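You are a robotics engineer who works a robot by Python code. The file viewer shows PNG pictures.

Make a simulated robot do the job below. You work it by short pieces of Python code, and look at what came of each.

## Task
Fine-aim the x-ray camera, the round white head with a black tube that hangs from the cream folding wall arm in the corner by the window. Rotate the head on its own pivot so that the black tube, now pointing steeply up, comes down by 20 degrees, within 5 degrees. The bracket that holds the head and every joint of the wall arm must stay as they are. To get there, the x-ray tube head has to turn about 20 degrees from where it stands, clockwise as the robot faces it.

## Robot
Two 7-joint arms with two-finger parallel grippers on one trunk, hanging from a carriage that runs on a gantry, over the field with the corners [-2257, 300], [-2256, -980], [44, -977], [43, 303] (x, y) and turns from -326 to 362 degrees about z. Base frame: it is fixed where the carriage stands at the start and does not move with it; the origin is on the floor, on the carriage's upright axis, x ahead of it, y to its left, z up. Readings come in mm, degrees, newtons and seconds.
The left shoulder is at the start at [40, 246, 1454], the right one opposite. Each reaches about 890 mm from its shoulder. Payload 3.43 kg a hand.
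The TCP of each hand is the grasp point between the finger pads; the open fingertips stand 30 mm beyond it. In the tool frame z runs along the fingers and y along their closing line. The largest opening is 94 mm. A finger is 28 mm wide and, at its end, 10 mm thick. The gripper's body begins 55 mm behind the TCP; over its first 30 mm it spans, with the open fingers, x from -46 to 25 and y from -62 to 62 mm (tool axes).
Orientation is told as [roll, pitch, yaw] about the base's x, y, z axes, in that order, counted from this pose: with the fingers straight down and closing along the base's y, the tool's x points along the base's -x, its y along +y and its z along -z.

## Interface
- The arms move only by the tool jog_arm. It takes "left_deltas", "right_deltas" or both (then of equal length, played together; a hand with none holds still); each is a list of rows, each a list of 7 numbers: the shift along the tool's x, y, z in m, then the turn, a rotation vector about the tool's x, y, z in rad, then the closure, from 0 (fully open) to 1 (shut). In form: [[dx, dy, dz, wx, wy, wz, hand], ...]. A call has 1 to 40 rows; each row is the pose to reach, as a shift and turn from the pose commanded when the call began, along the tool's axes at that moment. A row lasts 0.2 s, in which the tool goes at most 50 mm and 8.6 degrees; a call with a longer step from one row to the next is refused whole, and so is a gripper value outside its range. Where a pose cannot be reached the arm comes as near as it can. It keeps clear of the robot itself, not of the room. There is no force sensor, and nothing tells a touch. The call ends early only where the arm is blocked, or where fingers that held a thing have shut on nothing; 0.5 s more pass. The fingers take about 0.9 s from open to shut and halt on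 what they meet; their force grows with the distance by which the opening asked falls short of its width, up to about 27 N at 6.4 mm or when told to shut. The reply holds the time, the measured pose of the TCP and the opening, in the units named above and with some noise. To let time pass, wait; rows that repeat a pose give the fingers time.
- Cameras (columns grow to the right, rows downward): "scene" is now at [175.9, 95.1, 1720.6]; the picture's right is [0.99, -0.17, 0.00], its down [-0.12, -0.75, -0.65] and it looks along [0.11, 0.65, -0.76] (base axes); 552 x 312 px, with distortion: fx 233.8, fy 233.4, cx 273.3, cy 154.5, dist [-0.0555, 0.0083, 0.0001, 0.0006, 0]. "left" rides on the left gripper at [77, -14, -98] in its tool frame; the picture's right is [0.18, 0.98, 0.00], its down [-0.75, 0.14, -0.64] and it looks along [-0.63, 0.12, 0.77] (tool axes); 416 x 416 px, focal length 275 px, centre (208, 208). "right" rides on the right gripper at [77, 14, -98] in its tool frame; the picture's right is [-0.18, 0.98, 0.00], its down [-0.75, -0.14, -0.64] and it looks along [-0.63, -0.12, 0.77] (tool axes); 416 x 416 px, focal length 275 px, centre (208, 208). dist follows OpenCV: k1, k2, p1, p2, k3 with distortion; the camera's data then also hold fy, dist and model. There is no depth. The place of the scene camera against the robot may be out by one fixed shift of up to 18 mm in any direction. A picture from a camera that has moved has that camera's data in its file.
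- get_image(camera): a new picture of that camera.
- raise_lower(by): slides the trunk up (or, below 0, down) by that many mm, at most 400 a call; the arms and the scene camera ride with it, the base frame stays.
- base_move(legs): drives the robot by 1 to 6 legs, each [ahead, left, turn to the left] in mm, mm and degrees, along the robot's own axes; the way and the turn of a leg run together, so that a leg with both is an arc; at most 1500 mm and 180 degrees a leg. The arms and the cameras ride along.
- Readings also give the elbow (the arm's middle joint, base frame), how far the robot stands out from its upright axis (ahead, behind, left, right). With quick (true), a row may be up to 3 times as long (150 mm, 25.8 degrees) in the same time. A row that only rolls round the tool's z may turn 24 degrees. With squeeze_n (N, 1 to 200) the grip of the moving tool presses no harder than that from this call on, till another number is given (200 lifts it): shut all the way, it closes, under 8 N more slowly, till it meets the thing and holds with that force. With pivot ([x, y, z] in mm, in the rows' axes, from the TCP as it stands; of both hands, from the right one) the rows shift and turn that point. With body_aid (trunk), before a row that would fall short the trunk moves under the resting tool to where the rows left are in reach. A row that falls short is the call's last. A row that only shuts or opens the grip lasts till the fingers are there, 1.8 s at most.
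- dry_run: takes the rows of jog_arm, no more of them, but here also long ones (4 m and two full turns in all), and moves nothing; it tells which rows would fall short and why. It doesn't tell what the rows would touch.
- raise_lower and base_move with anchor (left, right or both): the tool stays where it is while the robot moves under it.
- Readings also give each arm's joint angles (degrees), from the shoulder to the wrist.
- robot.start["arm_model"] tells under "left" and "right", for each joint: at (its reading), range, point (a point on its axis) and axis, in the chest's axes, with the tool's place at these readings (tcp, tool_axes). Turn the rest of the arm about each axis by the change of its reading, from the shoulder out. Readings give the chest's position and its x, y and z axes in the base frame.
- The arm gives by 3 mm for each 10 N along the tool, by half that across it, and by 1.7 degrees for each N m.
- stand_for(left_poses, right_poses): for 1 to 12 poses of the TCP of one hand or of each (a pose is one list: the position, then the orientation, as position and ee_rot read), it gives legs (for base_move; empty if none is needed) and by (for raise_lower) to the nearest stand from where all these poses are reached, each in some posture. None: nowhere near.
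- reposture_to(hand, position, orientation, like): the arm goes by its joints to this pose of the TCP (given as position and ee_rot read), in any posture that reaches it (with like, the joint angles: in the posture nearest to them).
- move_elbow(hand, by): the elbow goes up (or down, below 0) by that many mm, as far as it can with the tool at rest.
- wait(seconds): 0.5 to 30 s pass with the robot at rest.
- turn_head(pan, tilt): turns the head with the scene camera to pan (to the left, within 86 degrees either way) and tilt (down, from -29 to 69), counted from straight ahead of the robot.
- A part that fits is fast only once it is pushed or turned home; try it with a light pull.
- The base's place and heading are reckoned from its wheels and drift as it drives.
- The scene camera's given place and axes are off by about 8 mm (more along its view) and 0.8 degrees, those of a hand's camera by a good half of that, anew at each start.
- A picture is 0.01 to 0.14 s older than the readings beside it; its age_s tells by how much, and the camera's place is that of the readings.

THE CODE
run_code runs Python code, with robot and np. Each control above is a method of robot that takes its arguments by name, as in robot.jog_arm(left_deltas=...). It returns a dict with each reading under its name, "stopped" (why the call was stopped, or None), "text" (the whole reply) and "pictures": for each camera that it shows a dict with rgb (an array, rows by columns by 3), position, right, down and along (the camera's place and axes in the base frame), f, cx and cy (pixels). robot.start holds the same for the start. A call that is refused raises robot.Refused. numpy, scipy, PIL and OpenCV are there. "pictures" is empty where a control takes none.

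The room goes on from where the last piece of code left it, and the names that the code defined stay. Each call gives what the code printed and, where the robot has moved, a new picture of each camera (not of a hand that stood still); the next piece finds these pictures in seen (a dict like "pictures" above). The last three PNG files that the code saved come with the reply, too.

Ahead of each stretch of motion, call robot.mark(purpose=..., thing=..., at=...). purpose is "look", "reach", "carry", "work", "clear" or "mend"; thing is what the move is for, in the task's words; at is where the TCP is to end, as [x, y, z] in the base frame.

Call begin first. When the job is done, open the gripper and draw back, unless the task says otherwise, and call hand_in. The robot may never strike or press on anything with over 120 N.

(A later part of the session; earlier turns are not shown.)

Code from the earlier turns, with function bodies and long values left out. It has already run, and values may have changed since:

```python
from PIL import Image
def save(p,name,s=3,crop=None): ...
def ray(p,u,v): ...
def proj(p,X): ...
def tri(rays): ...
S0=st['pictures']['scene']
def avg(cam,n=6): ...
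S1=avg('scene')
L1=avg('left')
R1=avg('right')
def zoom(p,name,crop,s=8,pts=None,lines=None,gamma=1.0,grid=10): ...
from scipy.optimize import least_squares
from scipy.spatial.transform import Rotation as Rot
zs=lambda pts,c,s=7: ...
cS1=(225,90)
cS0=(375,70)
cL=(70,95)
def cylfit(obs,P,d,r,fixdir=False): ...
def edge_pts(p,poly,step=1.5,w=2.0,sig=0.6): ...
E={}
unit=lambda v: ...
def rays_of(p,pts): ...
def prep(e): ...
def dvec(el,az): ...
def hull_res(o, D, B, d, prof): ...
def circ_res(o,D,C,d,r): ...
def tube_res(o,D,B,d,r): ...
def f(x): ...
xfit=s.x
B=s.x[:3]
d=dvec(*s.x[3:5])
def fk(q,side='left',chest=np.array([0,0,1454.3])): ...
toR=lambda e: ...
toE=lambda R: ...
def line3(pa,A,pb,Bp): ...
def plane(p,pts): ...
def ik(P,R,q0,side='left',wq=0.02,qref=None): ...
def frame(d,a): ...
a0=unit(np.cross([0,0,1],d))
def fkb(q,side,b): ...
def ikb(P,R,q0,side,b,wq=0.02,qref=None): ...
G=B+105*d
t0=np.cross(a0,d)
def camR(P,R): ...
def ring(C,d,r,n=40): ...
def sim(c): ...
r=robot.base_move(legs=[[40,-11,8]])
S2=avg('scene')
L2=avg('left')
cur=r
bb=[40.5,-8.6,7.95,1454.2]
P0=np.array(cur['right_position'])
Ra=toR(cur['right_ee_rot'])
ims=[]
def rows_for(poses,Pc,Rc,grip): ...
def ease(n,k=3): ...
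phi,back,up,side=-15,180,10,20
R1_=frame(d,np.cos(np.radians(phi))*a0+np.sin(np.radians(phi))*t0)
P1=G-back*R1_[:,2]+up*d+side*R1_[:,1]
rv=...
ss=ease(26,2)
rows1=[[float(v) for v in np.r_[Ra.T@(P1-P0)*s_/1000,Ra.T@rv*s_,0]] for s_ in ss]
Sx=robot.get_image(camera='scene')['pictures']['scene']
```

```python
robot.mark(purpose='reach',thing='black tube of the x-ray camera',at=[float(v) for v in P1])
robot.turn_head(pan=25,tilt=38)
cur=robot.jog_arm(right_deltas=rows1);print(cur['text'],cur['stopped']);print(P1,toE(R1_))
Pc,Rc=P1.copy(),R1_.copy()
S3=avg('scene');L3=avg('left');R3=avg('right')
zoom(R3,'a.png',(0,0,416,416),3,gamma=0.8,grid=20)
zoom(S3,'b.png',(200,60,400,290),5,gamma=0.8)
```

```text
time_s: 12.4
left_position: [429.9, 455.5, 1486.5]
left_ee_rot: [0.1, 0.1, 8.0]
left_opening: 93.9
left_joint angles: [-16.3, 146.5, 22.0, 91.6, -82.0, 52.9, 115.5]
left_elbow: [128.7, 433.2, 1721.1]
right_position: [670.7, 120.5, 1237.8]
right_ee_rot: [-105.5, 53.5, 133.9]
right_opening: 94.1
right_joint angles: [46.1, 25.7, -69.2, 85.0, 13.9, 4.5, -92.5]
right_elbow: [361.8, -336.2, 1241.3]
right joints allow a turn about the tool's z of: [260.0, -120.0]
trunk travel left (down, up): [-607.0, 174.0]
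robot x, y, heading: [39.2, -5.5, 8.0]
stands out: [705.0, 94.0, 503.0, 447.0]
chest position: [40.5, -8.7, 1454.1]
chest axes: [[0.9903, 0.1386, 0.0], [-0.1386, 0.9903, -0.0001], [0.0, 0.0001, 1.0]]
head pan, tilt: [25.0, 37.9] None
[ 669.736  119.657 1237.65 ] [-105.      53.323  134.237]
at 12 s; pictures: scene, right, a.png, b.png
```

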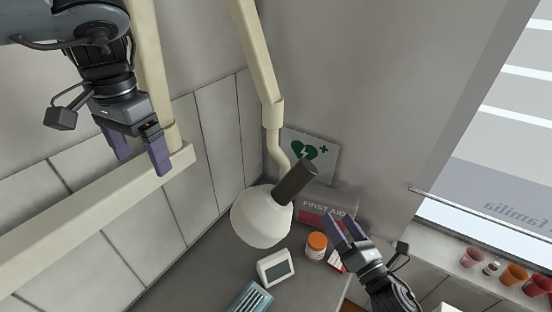

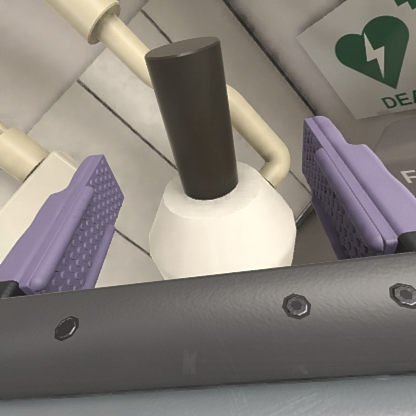

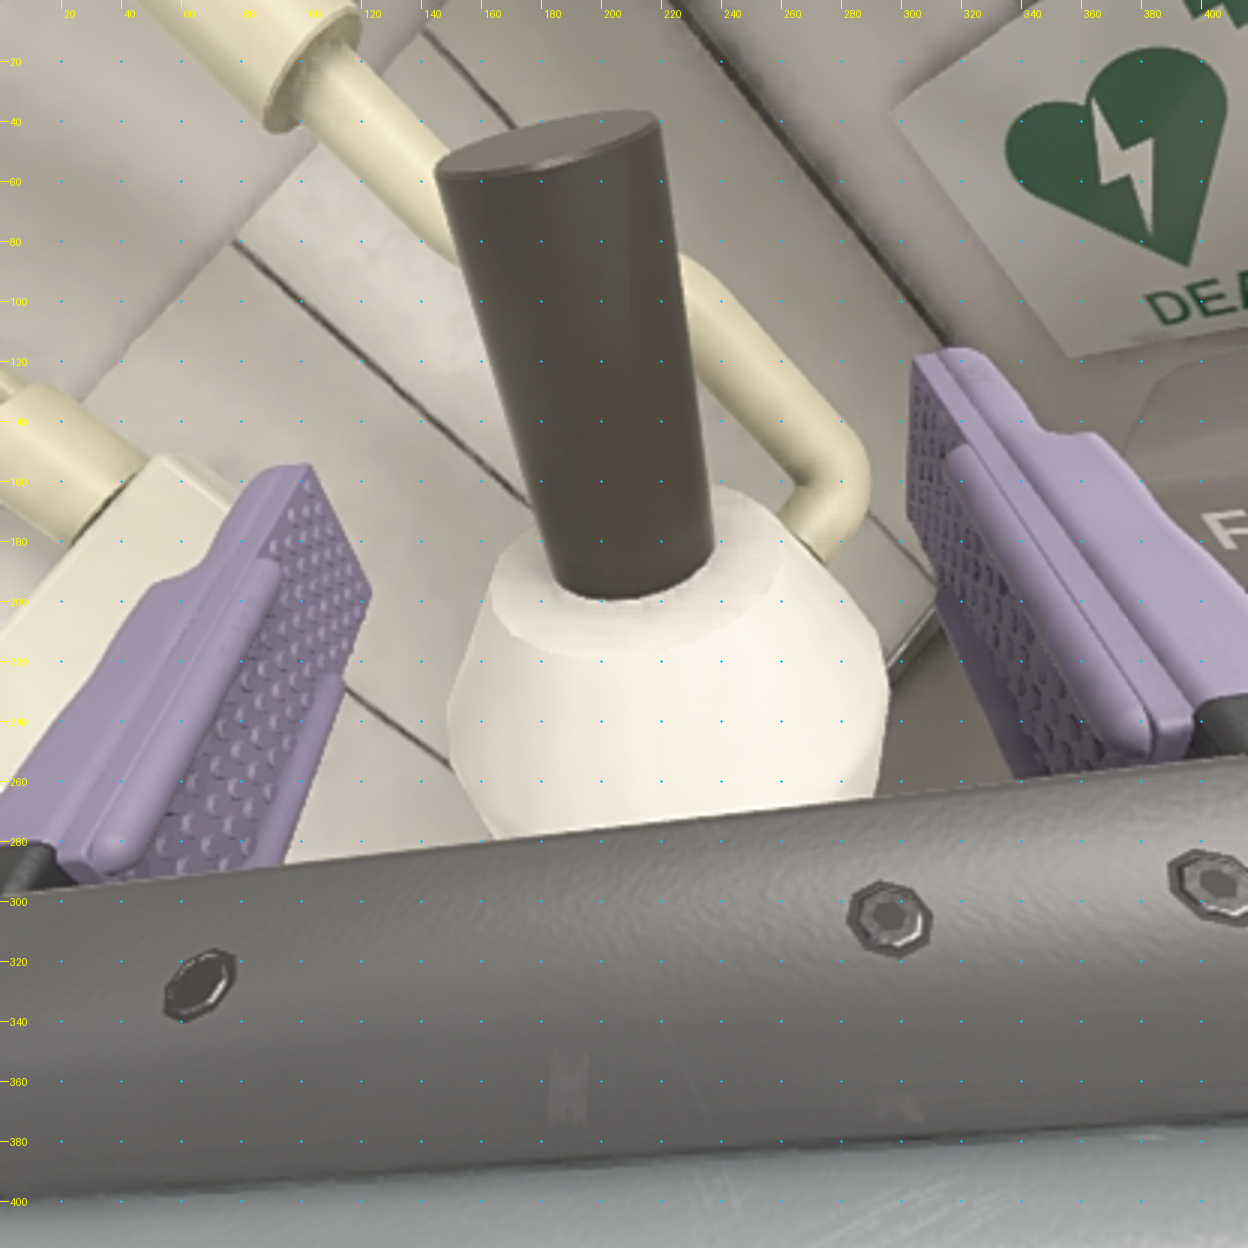

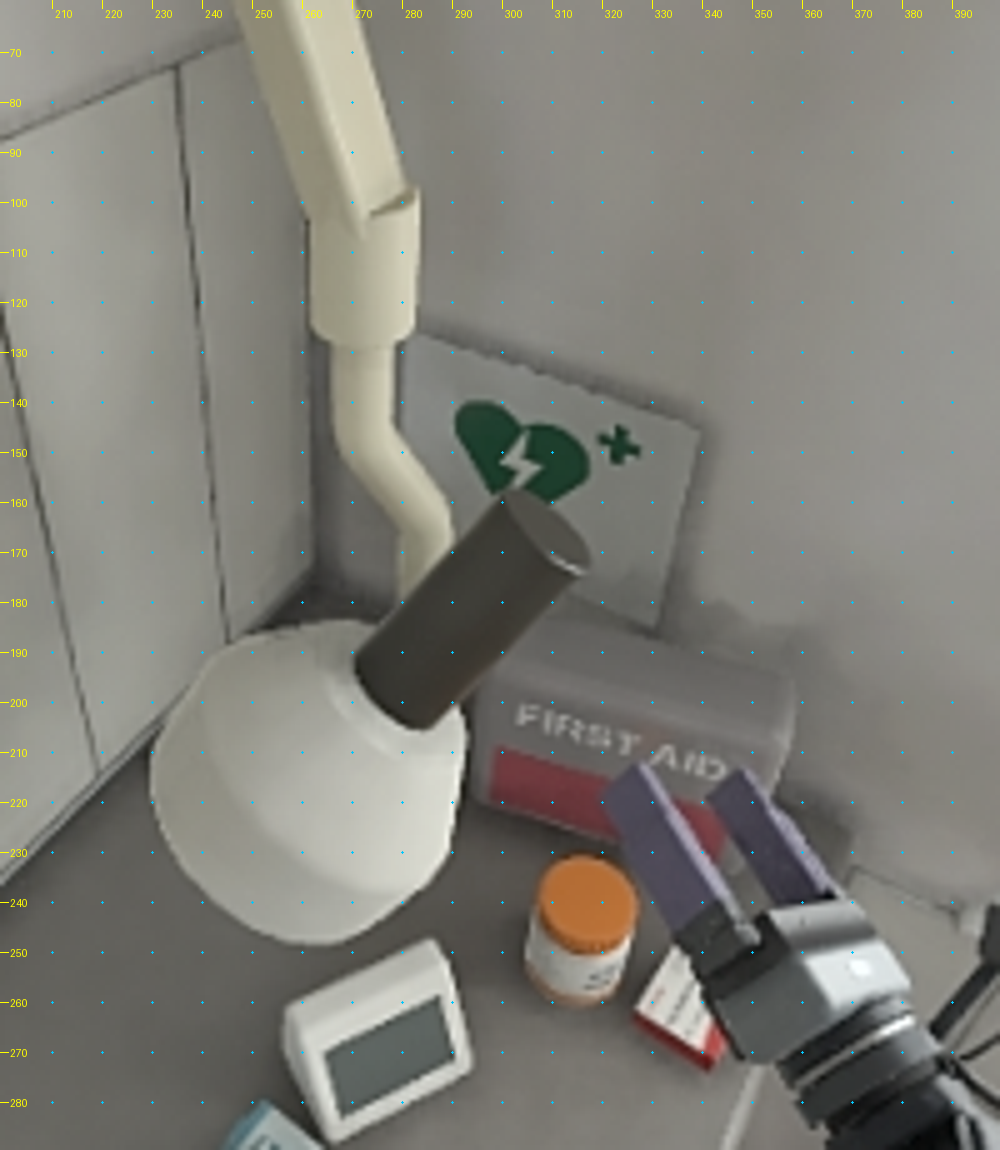

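```python
zoom(R3,'a.png',(200,70,310,230),8,gamma=1.3)
zoom(R3,'b.png',(75,0,245,170),7,gamma=1.0)
zoom(S3,'c.png',(215,85,335,260),7,gamma=0.8)
print(R3['position'],S3['position'])
```

```text
[ 659.4    1.8 1276.5] [ 289.6   73.3 1740.7]
at 12 s; pictures: a.png, b.png, c.png
```

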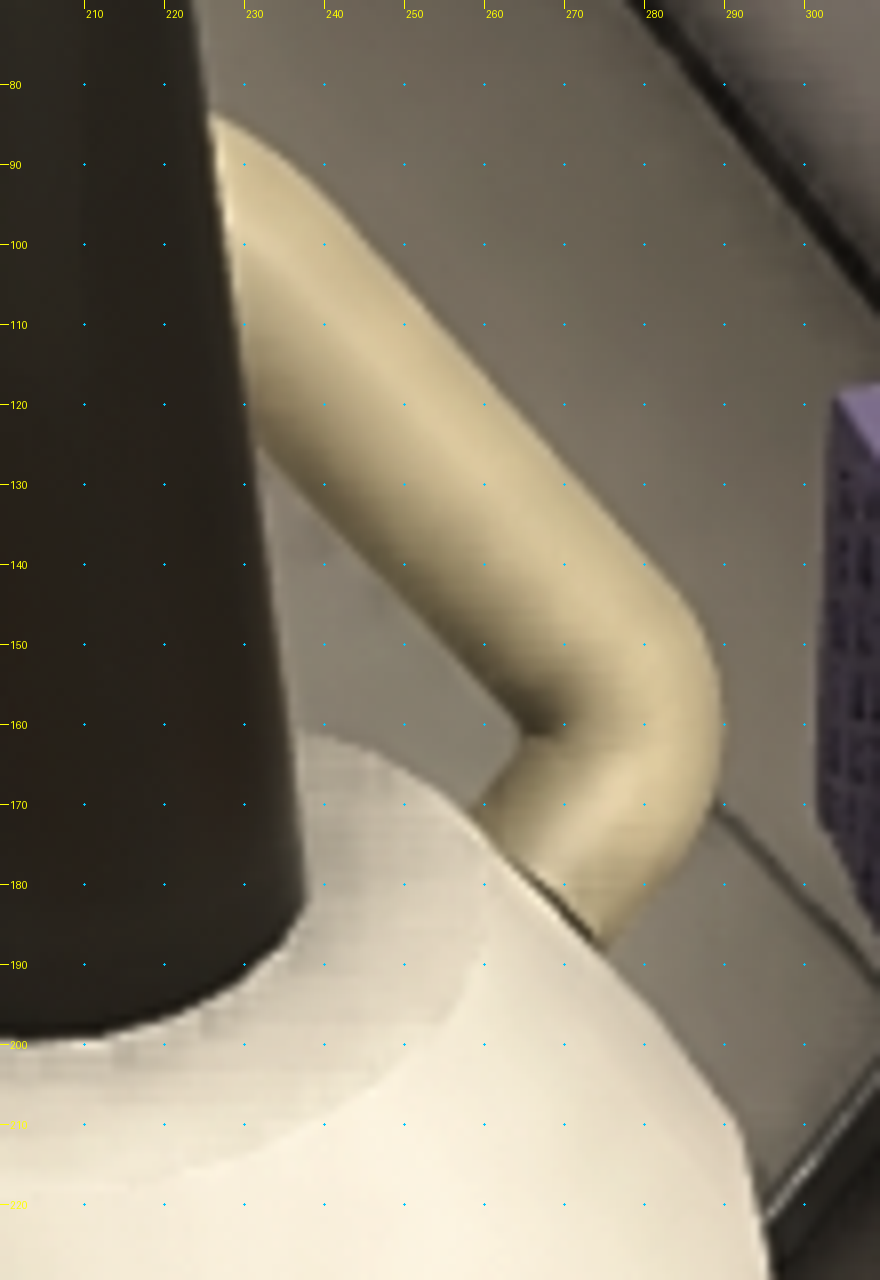

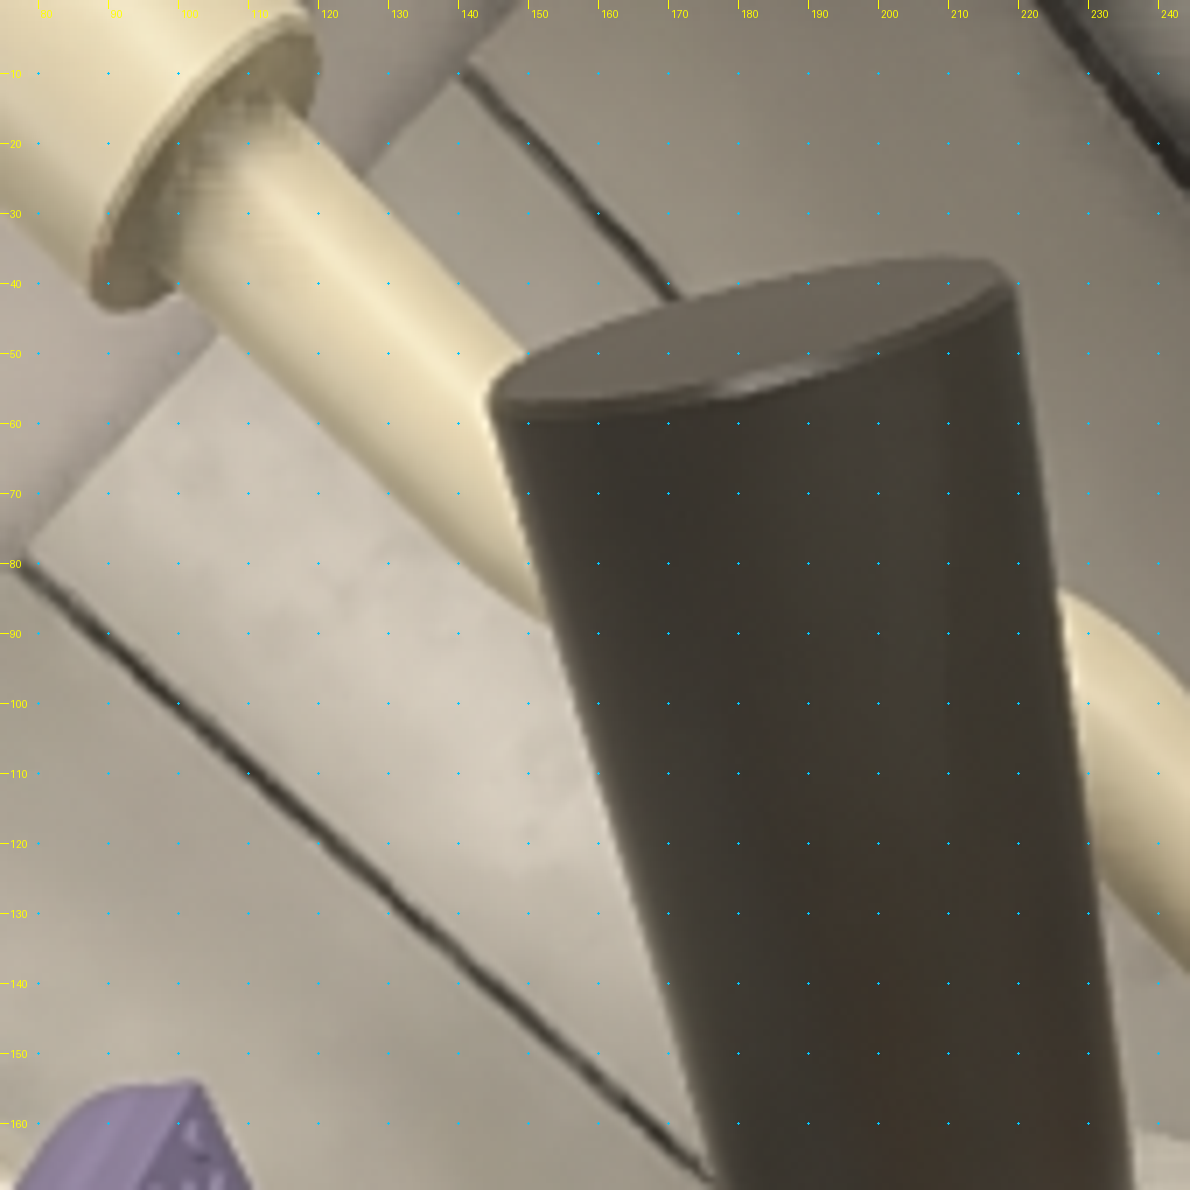

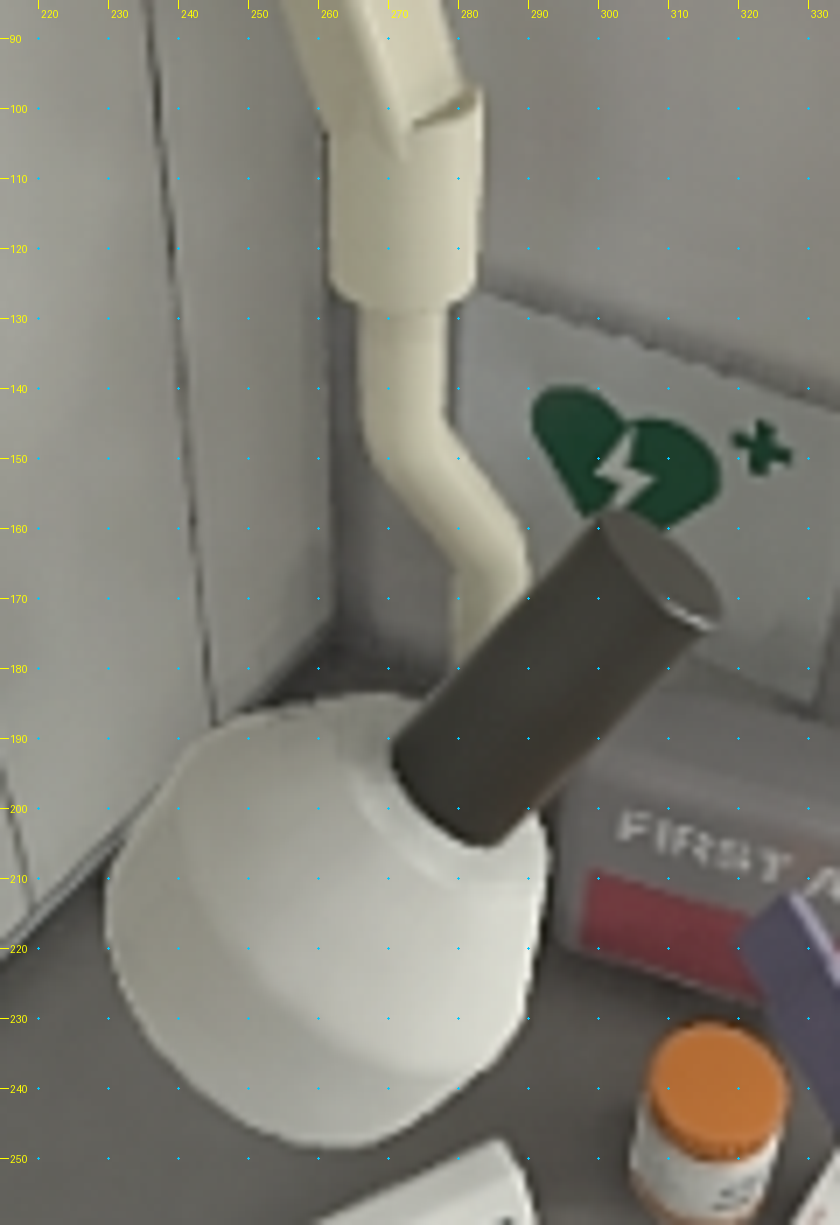

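```python
cS2=(250,100);cS3=(215,85);cL2=(50,95);cRa=(200,70);cRb=(75,0)
ep=lambda p,c,polys,s=7,**k:[edge_pts(p,zs(x,c,s),**k) for x in polys]
E['S1'].update(post=ep(S1,cS1,[[(374,340),(373,420)],[(455,345),(449,420)]]),leg=ep(S1,cS1,[[(451,610),(447,665)]]),sleeve=ep(S1,cS1,[[(351,195),(347,285)],[(497,150),(490,285)]]),diag=ep(S1,cS1,[[(395,495),(445,555)],[(465,462),(510,522)]]))
E['S0'].update(post=ep(S0,cS0,[[(865,362),(780,450)],[(935,452),(885,500)]]),leg=ep(S0,cS0,[[(625,778),(700,712)]]),sleeve=ep(S0,cS0,[[(875,290),(990,165)],[(1085,378),(1225,250)]]),diag=ep(S0,cS0,[[(735,550),(725,660)],[(857,560),(843,680)]]))
E['L1'].update(leg=ep(L1,cL,[[(585,865),(533,1105)],[(698,870),(660,1120)]]))
E['S2']=dict(p=S2,tube=ep(S2,cS2,[[(402,745),(600,580)],[(505,862),(715,695)]]),
  head=ep(S2,cS2,[[(415,712),(380,699),(300,700),(235,703),(195,725),(150,768),(105,820),(85,880),(90,950),(125,1030),(180,1095),(250,1145),(315,1162),(370,1148),(420,1115),(470,1085),(500,1050),(520,980),(538,900),(533,860)]]),
  tip=ep(S2,cS2,[[(680,562),(715,592),(742,635),(749,665)],[(635,572),(655,610),(685,642)]],step=1,w=1.5),base=ep(S2,cS2,[[(386,770),(396,805),(425,845),(460,870),(482,874)]],step=1),
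  post=ep(S2,cS2,[[(406,330),(398,430)],[(492,345),(481,425)]]),leg=ep(S2,cS2,[[(467,615),(456,680)]]),sleeve=ep(S2,cS2,[[(392,185),(383,275)],[(553,145),(533,280)]]),diag=ep(S2,cS2,[[(420,500),(460,560)],[(495,467),(530,527)]]))
E['S3']=dict(p=S3,tube=ep(S3,cS3,[[(405,727),(570,552)],[(505,830),(690,648)]]),
  head=ep(S3,cS3,[[(415,698),(370,692),(300,698),(240,712),(200,737),(160,790),(120,845),(105,905),(113,965),(143,1028),(195,1085),(265,1132),(340,1148),(390,1138),(440,1107),(495,1068),(524,1020),(538,940),(549,865),(537,820)]]),
  tip=ep(S3,cS3,[[(672,535),(702,565),(720,600),(719,620)],[(603,530),(620,565),(650,595)]],step=1,w=1.5),base=ep(S3,cS3,[[(391,755),(402,787),(430,820),(462,841),(488,846)]],step=1),
  post=ep(S3,cS3,[[(358,320),(361,410)],[(448,320),(447,405)]]),leg=ep(S3,cS3,[[(452,595),(452,660)]]),sleeve=ep(S3,cS3,[[(328,165),(330,270)],[(483,115),(475,265)]]),diag=ep(S3,cS3,[[(388,485),(440,550)],[(465,447),(510,505)]]))
E['L2']=dict(p=L2,head=ep(L2,cL2,[[(625,107),(700,148),(770,205),(830,285),(875,380),(902,485),(893,560),(840,635),(775,722),(730,758),(640,786),(540,814)],[(240,190),(370,105)]]),leg=ep(L2,cL2,[[(405,822),(305,1060)],[(524,835),(442,1070)]]))
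E['R3']=dict(p=R3,tube=ep(R3,cRb,[[(497,430),(700,1140)],[(1020,320),(1130,1170)]]),
  head=ep(R3,(0,0),[[(530,535),(503,553),(490,585),(470,640),(452,680),(447,715),(452,755)],[(460,785),(490,828)],[(722,488),(755,499),(775,517)],[(830,572),(876,630),(889,690),(882,745),(875,790)]],3),
  tip=ep(R3,cRb,[[(530,360),(600,322),(660,303)],[(700,291),(800,267),(900,257),(970,258)]]),base=ep(R3,(0,0),[[(560,587),(585,597),(620,600),(660,592),(695,573),(710,555)]],3),
  post=ep(R3,cRb,[[(190,302),(450,555)],[(310,122),(515,340)]]),leg=ep(R3,cRa,[[(272,460),(505,700)],[(345,215),(670,580)]],8),sleeve=ep(R3,(0,0),[[(148,6),(258,112)]],3),
  stub=ep(R3,cRa,[[(480,798),(515,752)],[(615,938),(675,868)]],8,step=1))
for k,c,nm,sc in (('R3',(40,0,310,290),'a.png',4),('S3',(215,85,335,260),'b.png',6),('S2',(250,100,370,275),'c.png',6)):
    e=E[k];zoom(e['p'],nm,c,sc,pts=np.vstack([np.vstack(v) for kk,v in e.items() if kk not in('p','R') and len(v)]),grid=0)
```

```text
at 12 s; pictures: a.png, b.png, c.png
```

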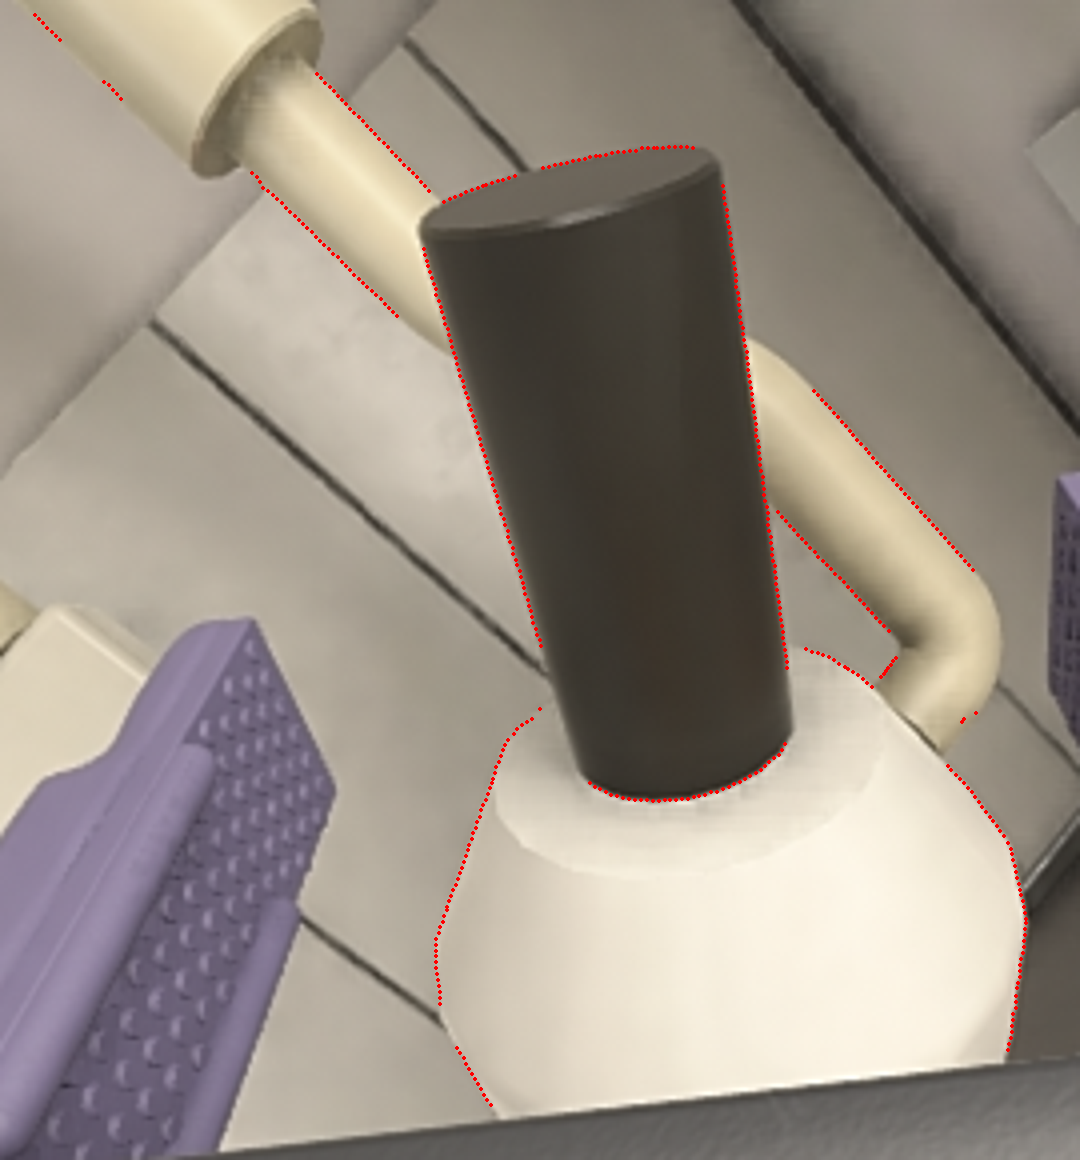

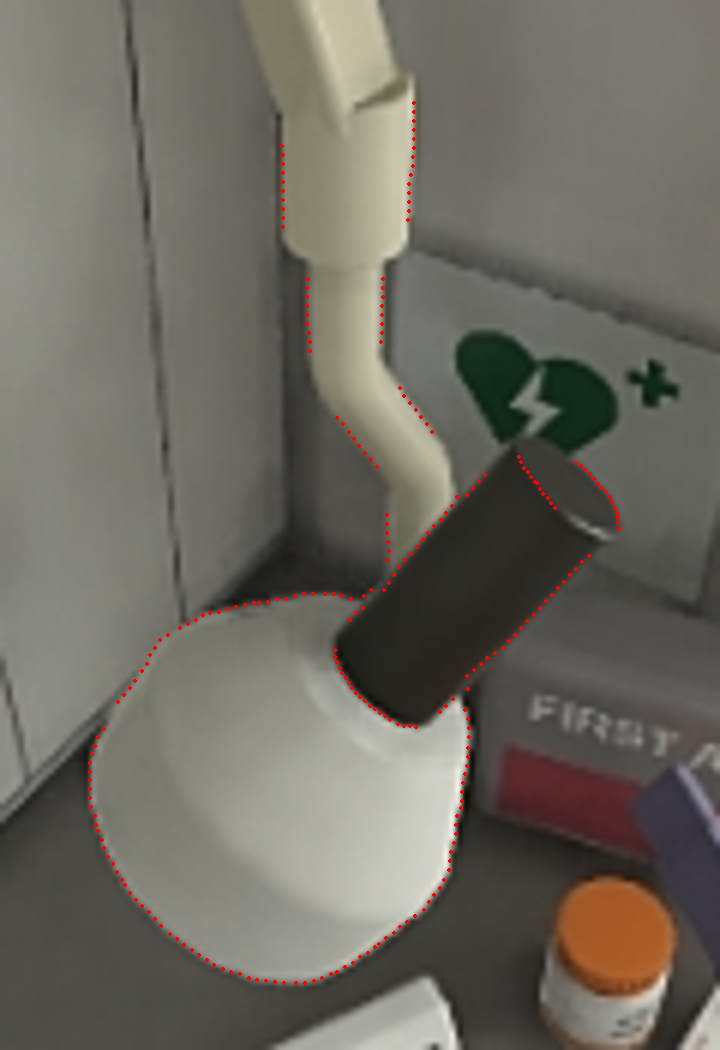

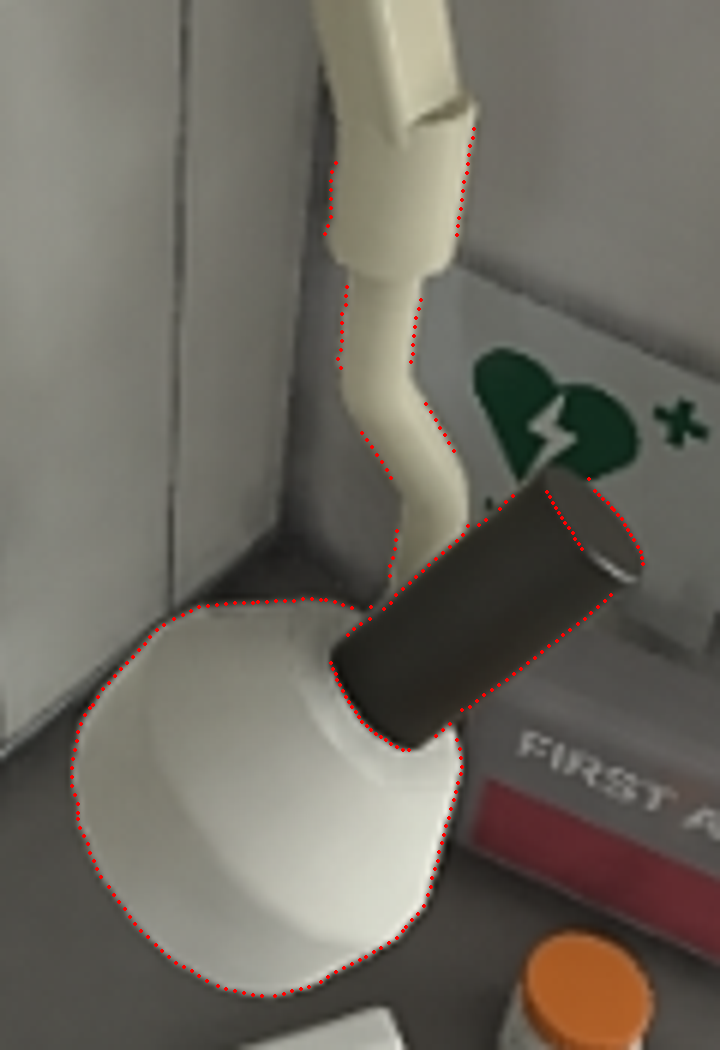

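```python
zoom(S3,'a.png',(0,0,552,312),3,gamma=0.8,grid=0)
zoom(L3,'b.png',(0,0,416,416),3,gamma=0.8,grid=0)
```

```text
at 12 s; pictures: a.png, b.png
```

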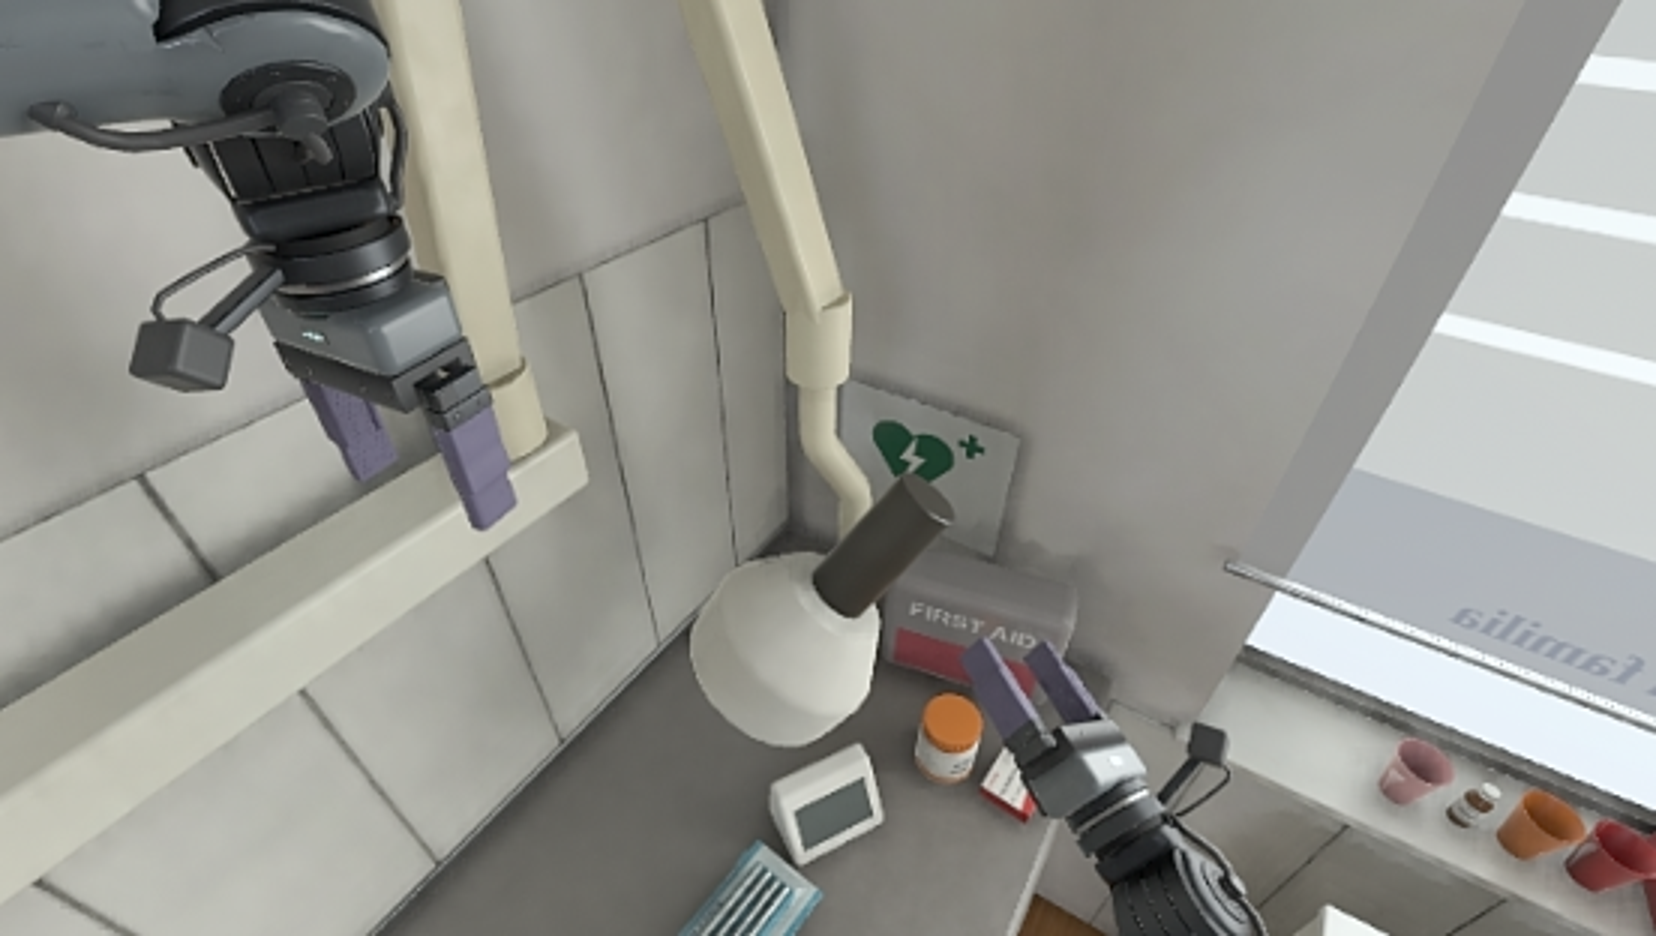

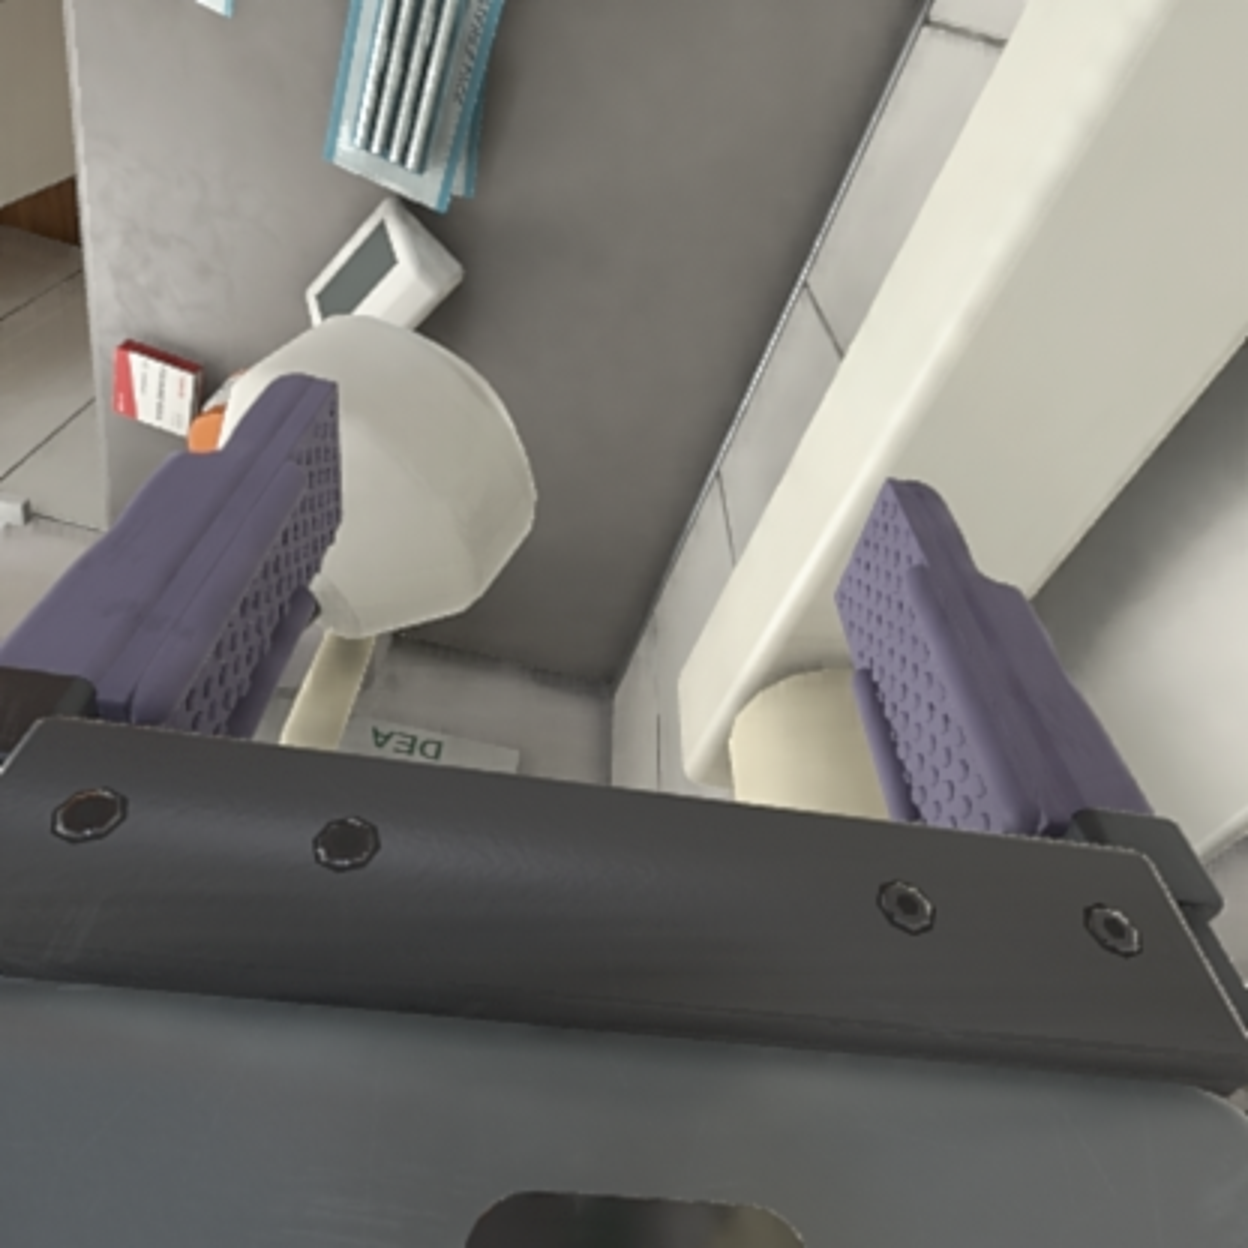

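```python
E['R3']['stub']=[np.array(zs([(478,800),(495,778),(513,755)],cRa,8)),np.array(zs([(612,942),(635,912),(660,884)],cRa,8))]
E['R3']['sleeve']=[]
E['R1']=dict(p=R1)
KEYS=('tube','head','tip','base','post','leg','sleeve','diag','stub')
def CM(p):
    M=np.stack([p['right'],p['down'],p['along']],1);U,_,V=np.linalg.svd(M);return U@V
def prep(e):
    e['R']={k:rays_of(e['p'],np.vstack([x for x in e[k] if len(x)]))@CM(e['p']) for k in KEYS if any(len(x) for x in e.get(k,[]))}
for e in E.values():prep(e)
z3=lambda x,y:zs([(x,y)],(0,0),3)[0]
zz=lambda x,y,c,s:zs([(x,y)],c,s)[0]
a3=lambda x,y:zz(x,y,(200,60),5);a1=lambda x,y:zz(x,y,(100,60),5);ar=lambda x,y:zz(x,y,(200,0),5)
F={'bolt':dict(R3=z3(1092,95),S3=zz(632,428,cS3,7),S1=zz(628,452,cS1,7),S2=zz(657,460,cS2,7)),
 'sTL':dict(R3=z3(890,115),S0=zz(625,682,cS0,7)),
 'sBL':dict(R3=z3(1070,358),L1=z3(645,752),L2=z3(519,750)),
 'T2':dict(R3=z3(230,238),S3=z3(581,274),S1=z3(633,301)),
 'T1':dict(R3=z3(422,28),S3=z3(707,220),S1=z3(748,252),S0=z3(1484,127)),
 'J2':dict(S3=z3(657,646),S1=z3(686,665),S0=z3(1110,521),L1=z3(821,447),L2=z3(718,472)),
 'J3':dict(S3=z3(560,742),S1=z3(590,752),S0=z3(989,540),L1=z3(898,242),L2=z3(805,284)),
 'J4':dict(S3=z3(438,863),S1=z3(470,864),S0=z3(862,556),L2=z3(927,22)),
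 'dBL':dict(S3=a3(343,1120),S1=a1(880,1148),L1=z3(472,240),L2=z3(385,220),R1=ar(657,580)),
 'dTL':dict(S3=a3(325,1052),S1=a1(862,1077),L1=z3(487,282),L2=z3(398,262),R1=ar(739,633)),
 'dBR':dict(S3=a3(455,1058),S1=a1(993,1090),L1=z3(410,324),L2=z3(314,297)),
 'lid':dict(S3=a3(587,898),S1=a1(1128,936),R1=ar(507,1003),S0=z3(1364,793)),
 'b1':dict(R1=ar(271,921),L2=z3(117,348),S1=a1(1251,1098)),
 'b2':dict(R1=ar(383,916),L2=z3(194,374),S1=a1(1173,1053)),
 'b4':dict(R1=ar(269,1011),L2=z3(114,412),S1=a1(1291,1035))}
FN=list(F);FX=[]
for n in FN:
    X,e=tri([ray(E[k]['p'],*uv) for k,uv in F[n].items()]);FX.append(X);print(n,X.round(0),np.round(e,1))
FR={n:{k:ray(E[k]['p'],*uv)[1]@CM(E[k]['p']) for k,uv in F[n].items()} for n in FN}
# finger tip corners in hand cams
Pm=np.array(cur['right_position']);Rm=toR(cur['right_ee_rot'])
for nm,p,Pt,Rt,pts in (('R',R3,Pm,Rm,[(310,465),(372,592),(913,360),(906,515)]),('L',L3,np.array(cur['left_position']),toR(cur['left_ee_rot']),[(336,383),(342,522),(888,479),(835,597)])):
    print(nm,'cam in tool',Rt.T@(p['position']-Pt))
    for uv in pts:
        o,e=ray(p,*z3(*uv));o=Rt.T@(o-Pt);e=Rt.T@e;print((o+e*(30-o[2])/e[2]).round(1))
```

```text
bolt [1090.  419. 1123.] [6.2 2.5 2.5 5.4]
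sTL [ 906.  405. 1177.] [67.3 67.3]
sBL [1081.  543.  952.] [6.5 2.3 4.6]
T2 [ 729.  653. 1457.] [0.1 0.4 0.4]
T1 [ 927.  653. 1454.] [3.  1.6 3.4 7.2]
J2 [710. 643. 870.] [3.6 1.3 4.1 1.  1.5]
J3 [522. 644. 867.] [2.5 4.1 6.3 1.8 0.5]
J4 [331. 649. 861.] [1.3 3.4 4.1 2.1]
dBL [597. 297. 824.] [3.9 5.3 1.3 2.1 9.7]
dTL [609. 320. 883.] [ 5.4  7.2  3.7  1.7 12. ]
dBR [677. 248. 845.] [2.4 3.5 3.2 2.7]
lid [875. 222. 824.] [2.7 3.2 3.5 5. ]
b1 [789.  74. 821.] [12.1  3.2 12.3]
b2 [791. 143. 825.] [7.7 2.3 7.6]
b4 [861.  67. 821.] [ 9.1  2.5 10.3]
R cam in tool [ 77.323  13.83  -97.698]
[ 18.3 -53.2  30. ]
[-10.  -53.3  30. ]
[17.7 49.1 30. ]
[-11.6  48.7  30. ]
L cam in tool [ 76.899 -15.504 -97.593]
[ 13.4 -51.6  30. ]
[-13.7 -51.5  30. ]
[13.  43.2 30. ]
[-13.8  43.   30. ]
at 12 s; pictures: none, as the robot has not moved
```

```python
F['sBL']['S0']=F['sTL']['S0'];del F['sTL']
FN=list(F);FX=np.array([tri([ray(E[k]['p'],*uv) for k,uv in F[n].items()])[0] for n in FN])
FR={n:{k:ray(E[k]['p'],*uv)[1]@CM(E[k]['p']) for k,uv in F[n].items()} for n in FN}
PL=np.array(cur['left_position']);RL=toR(cur['left_ee_rot'])
KN=[]
tc=[(13.4,-47,30),(-13.4,-47,30),(13.4,47,30),(-13.4,47,30)]
for uv,t in zip([(310,465),(372,592),(913,360),(906,515)],tc):KN.append(('R3',ray(R3,*z3(*uv))[1]@CM(R3),Pm+Rm@t,1.5))
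for uv,t in zip([(336,383),(342,522),(888,479),(835,597)],tc):KN.append(('L2',ray(L2,*z3(*uv))[1]@CM(L2),PL+RL@t,1.5))
KN.append(('S3',ray(S3,*a3(741,771))[1]@CM(S3),Pm+Rm@tc[2],1.))
KN.append(('S3',ray(S3,*a3(707,803))[1]@CM(S3),Pm+Rm@tc[3],1.))
KN.append(('S3',ray(S3,*z3(365,481))[1]@CM(S3),PL+RL@tc[2],1.))
KN.append(('S3',ray(S3,*z3(398,461))[1]@CM(S3),PL+RL@tc[3],1.))
names=dict(B=B,ang=[53.3,-45.8],r=[31],L=[143],prof=xfit[7:15],post=[730,370],leg=[805,362],rb=[17.5],rs=[30],stubz=[1110],stubaz=[0.],diag=[1310,1240],
  cS=np.zeros(6),cL=np.zeros(6),cR=np.zeros(6),shift=np.zeros(3),base=np.zeros(3),FX=FX.ravel())
def pack(n):return np.concatenate([np.ravel(v) for v in n.values()]).astype(float)
def unpack(x):
    o={};i=0
    for k,v in names.items():m=np.size(v);o[k]=x[i:i+m];i+=m
    return o
def campose(k,p,v):
    c=v['c'+k[0]];M=CM(p);o=p['position']+M@c[:3]+(v['shift'] if k[0]=='S' else 0);M=M@Rot.from_rotvec(np.radians(c[3:])).as_matrix()
    if k[1:] in ('0','1'):
        Rz=Rot.from_euler('z',v['base'][2],degrees=True).as_matrix();o=Rz@o+np.r_[v['base'][:2],0];M=Rz@M
    return o,M
TH=np.linspace(0,2*np.pi,240,endpoint=False);Z=np.array([0,0,1.])
def resid(x,verbose=False):
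    v=unpack(x);Bv=v['B'];dv=dvec(*v['ang']);out=[];C={k:campose(k,e['p'],v) for k,e in E.items()}
    for k,e in E.items():
        o,M=C[k];sc=np.linalg.norm(o-Bv)/e['p']['f']*0.8
        for kk,D in e['R'].items():
            D=D@M.T
            if kk=='tube':q=tube_res(o,D,Bv,dv,v['r'][0])
            elif kk=='head':q=hull_res(o,D,Bv,dv,v['prof'].reshape(4,2))
            elif kk=='tip':q=circ_res(o,D,Bv+v['L'][0]*dv,dv,v['r'][0]-.7)
            elif kk=='base':q=circ_res(o,D,Bv,dv,v['r'][0])
            elif kk in('post','leg'):q=tube_res(o,D,np.r_[v[kk],0],Z,v['rb'][0])
            elif kk=='sleeve':q=tube_res(o,D,np.r_[v['post'],0],Z,v['rs'][0])
            elif kk=='diag':q=tube_res(o,D,np.r_[v['post'],v['diag'][0]],unit(np.r_[v['leg']-v['post'],v['diag'][1]-v['diag'][0]]),v['rb'][0])
            elif kk=='stub':q=tube_res(o,D,np.r_[v['leg'],v['stubz']],dvec(0,v['stubaz'][0]),v['rb'][0])
            out.append(q/sc)
            if verbose:print(k,kk,round(q.mean(),2),round(q.std(),2),end=' | ')
        if verbose:print()
    X=dict(zip(FN,v['FX'].reshape(-1,3)))
    def pr(k,D,Xp):
        o,M=C[k];c=(Xp-o)@M;return (c[:2]/c[2]-D[:2]/D[2])*E[k]['p']['f']
    for n in FN:
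        for k,D in FR[n].items():out.append(pr(k,D,X[n])/.5)
    for k,D,Xp,sg in KN:
        out.append(pr(k,D,Xp)/sg)
        if verbose:print(k,pr(k,D,Xp).round(1),end=' ')
    out.append((X['T2']-X['J2'])[:2]/3);out.append((X['T1']-X['T2'])[1:]/1.5);out.append((X['J2']-X['J3'])[1:]/1.5);out.append((X['J4']-X['J3'])[1:]/1.5)
    out+=[v['cS']/[6,6,10,.6,.6,.6],v['cL']/[4,4,7,.4,.4,.4],v['cR']/[4,4,7,.4,.4,.4],v['shift']/8,v['base']/[2,2,.3],v['stubaz']/30]
    return np.concatenate(out)
import time;t=time.time()
sol=least_squares(resid,pack(names),loss='soft_l1',x_scale='jac',max_nfev=25);V=unpack(sol.x);print(time.time()-t,sol.cost,len(sol.fun))
sd=unpack(np.sqrt(np.diag(np.linalg.pinv(sol.jac.T@sol.jac))))
for k in V:
    if k!='FX':print(k,V[k].round(2),sd[k].round(2))
resid(sol.x,True);print();print(dict(zip(FN,V['FX'].reshape(-1,3).round(0).tolist())))
```

```text
10.22424054145813 1103.6608143070002 2285
B [ 709.82  328.49 1180.04] [0.51 0.9  0.5 ]
ang [ 53.49 -45.83] [0.11 0.25]
r [33.06] [0.11]
L [145.01] [0.4]
prof [  -6.21   60.61  -71.63   99.74 -139.78   94.68 -169.21   60.74] [0.68 0.52 0.46 0.25 0.55 0.33 2.57 3.34]
post [732.56 371.08] [0.89 1.13]
leg [809.84 367.5 ] [0.8  1.13]
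rb [17.63] [0.11]
rs [27.81] [0.3]
stubz [1072.38] [18.07]
stubaz [75.41] [1.48]
diag [1341.27 1228.03] [2.62 2.58]
cS [-0.31  7.76 -2.22  0.36  0.35 -0.37] [1.95 2.87 2.57 0.11 0.12 0.1 ]
cL [ 4.13 -0.19 -0.24 -0.12  0.14 -0.23] [0.71 0.59 1.03 0.09 0.15 0.13]
cR [ 1.17 -1.32 13.13 -0.72  0.66 -0.11] [0.53 0.54 0.82 0.09 0.11 0.15]
shift [-3.08  7.3  -6.85] [1.69 1.43 3.74]
base [-1.04 -0.18  0.01] [0.56 1.02 0.08]
S1 tube -0.71 1.18 | S1 head 0.23 1.05 | S1 tip 0.2 1.24 | S1 base 1.01 0.25 | S1 post -1.37 0.92 | S1 leg 2.63 0.48 | S1 sleeve -0.28 0.46 | S1 diag -0.5 0.82 | 
S0 tube -0.48 0.99 | S0 head 0.17 0.81 | S0 tip -0.22 0.75 | S0 base -0.09 0.35 | S0 post 0.04 2.26 | S0 leg 0.04 1.06 | S0 sleeve 0.35 1.31 | S0 diag -0.66 2.11 | 
L1 tube -1.04 0.43 | L1 head -0.11 0.59 | L1 base 0.09 0.24 | L1 leg 0.65 0.64 | 
S2 tube -0.81 0.86 | S2 head 0.03 0.7 | S2 tip 0.2 0.7 | S2 base 0.33 0.42 | S2 post -1.3 0.52 | S2 leg 0.89 0.46 | S2 sleeve -0.06 0.6 | S2 diag -0.47 0.85 | 
S3 tube -0.66 1.18 | S3 head 0.17 0.67 | S3 tip 0.1 0.43 | S3 base 0.51 0.26 | S3 post -0.73 1.03 | S3 leg 0.95 0.62 | S3 sleeve -0.09 1.38 | S3 diag -0.7 1.11 | 
L2 head 0.2 0.52 | L2 leg 0.88 0.31 | 
R3 tube 0.27 0.12 | R3 head -0.13 0.48 | R3 tip -0.03 0.08 | R3 base -0.24 0.24 | R3 post 12.7 15.59 | R3 leg -0.26 0.14 | R3 stub 2.71 6.53 | 

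R3 [-0.2  0.2] R3 [0.2 0.9] R3 [-0.4  0.5] R3 [-0.4 -0.6] L2 [1.  1.1] L2 [0.6 0.2] L2 [-1.3  0.8] L2 [-1.1  0.5] S3 [ 0.1 -1.1] S3 [-0.2 -1.6] S3 [ 0.6 -1.3] S3 [ 1.3 -2.3] 
{'bolt': [1090.0, 422.0, 1117.0], 'sBL': [1088.0, 552.0, 942.0], 'T2': [730.0, 665.0, 1442.0], 'T1': [932.0, 665.0, 1443.0], 'J2': [723.0, 658.0, 840.0], 'J3': [527.0, 658.0, 840.0], 'J4': [332.0, 657.0, 840.0], 'dBL': [600.0, 299.0, 820.0], 'dTL': [611.0, 323.0, 877.0], 'dBR': [682.0, 250.0, 829.0], 'lid': [833.0, 214.0, 882.0], 'b1': [790.0, 78.0, 826.0], 'b2': [792.0, 147.0, 829.0], 'b4': [861.0, 72.0, 826.0]}
at 12 s; pictures: none, as the robot has not moved
```

```python
o,M=campose('R3',R3,V)
D=E['R3']['R']['stub']@M.T;e=unit(D.mean(0));print('stub at y=367',o+e*(367-o[1])/e[1])
V['post'][:]=[775,395];V['stubaz'][:]=0;V['stubz'][:]=(o+e*(367-o[1])/e[1])[2];V['diag'][:]=[1300,1240]
sol=least_squares(resid,pack(V),loss='soft_l1',x_scale='jac',max_nfev=25);V=unpack(sol.x);print(sol.cost,len(sol.fun))
sd=unpack(np.sqrt(np.diag(np.linalg.pinv(sol.jac.T@sol.jac))))
for k in V:
    if k!='FX':print(k,V[k].round(2),sd[k].round(2))
resid(sol.x,True);print()
B=V['B'].copy();d=dvec(*V['ang']);print(d,[ (B-k*d).round(1) for k in (70,85,105)])
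print('post->leg az',np.degrees(np.arctan2(*(V['leg']-V['post'])[::-1])))
```

```text
stub at y=367 [ 782.163  367.    1107.126]
168.43571015928063 2285
B [ 709.26  327.92 1180.66] [0.5  0.84 0.49]
ang [ 53.44 -45.24] [0.1  0.23]
r [33.06] [0.1]
L [144.83] [0.37]
prof [  -5.98   60.48  -71.12   99.47 -139.55   94.33 -170.1    58.63] [0.67 0.52 0.44 0.23 0.52 0.31 2.62 3.44]
post [773.   395.35] [0.87 1.1 ]
leg [808.95 366.65] [0.75 1.05]
rb [17.54] [0.09]
rs [29.96] [0.28]
stubz [1107.36] [1.89]
stubaz [-2.47] [7.74]
diag [1308.19 1229.29] [2.3  2.18]
cS [-2.31  1.5   2.16 -0.2   0.52 -0.31] [1.84 2.58 2.41 0.1  0.12 0.1 ]
cL [ 4.56  0.35 -0.09  0.02 -0.01 -0.35] [0.7  0.55 0.94 0.09 0.14 0.13]
cR [ 1.63 -1.08 12.84 -0.68  0.47 -0.04] [0.56 0.53 0.82 0.09 0.11 0.14]
shift [-3.84  6.11 -5.05] [1.55 1.37 3.45]
base [-0.68 -0.13  0.02] [0.54 1.   0.08]
S1 tube -0.79 1.17 | S1 head 0.15 1.0 | S1 tip 0.22 1.2 | S1 base 0.63 0.22 | S1 post -0.02 1.0 | S1 leg 2.16 0.48 | S1 sleeve -0.37 0.42 | S1 diag 0.24 0.85 | 
S0 tube -0.73 0.54 | S0 head 0.32 0.71 | S0 tip 0.03 0.35 | S0 base 0.41 0.3 | S0 post 0.88 0.22 | S0 leg 0.67 1.1 | S0 sleeve 0.36 0.31 | S0 diag 0.12 1.33 | 
L1 tube -1.08 0.37 | L1 head -0.1 0.58 | L1 base 0.11 0.2 | L1 leg 0.69 0.6 | 
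S2 tube -0.86 0.84 | S2 head 0.08 0.71 | S2 tip 0.22 0.7 | S2 base 0.17 0.4 | S2 post 0.17 0.57 | S2 leg 0.7 0.44 | S2 sleeve 0.02 0.5 | S2 diag 0.31 0.35 | 
S3 tube -0.75 1.15 | S3 head 0.09 0.7 | S3 tip 0.09 0.49 | S3 base 0.11 0.3 | S3 post 0.82 0.39 | S3 leg 0.41 0.64 | S3 sleeve -0.17 0.55 | S3 diag 0.16 0.36 | 
L2 head 0.19 0.51 | L2 leg 0.92 0.26 | 
R3 tube 0.29 0.11 | R3 head -0.14 0.48 | R3 tip -0.01 0.08 | R3 base -0.16 0.21 | R3 post -0.32 0.13 | R3 leg -0.2 0.11 | R3 stub -0.15 0.17 | 

R3 [0.  0.1] R3 [0.5 0.7] R3 [-0.7  0. ] R3 [-0.5 -1. ] L2 [1.  0.5] L2 [ 0.6 -0.3] L2 [-1.2  0.5] L2 [-1.   0.4] S3 [-0.  -0.9] S3 [-0.3 -1.4] S3 [-0.4  0.3] S3 [ 0.4 -0.9] 
[ 0.419 -0.423  0.803] [array([ 679.9,  357.5, 1124.4]), array([ 673.6,  363.9, 1112.4]), array([ 665.2,  372.3, 1096.3])]
post->leg az -38.60419737266116
at 12 s; pictures: none, as the robot has not moved
```

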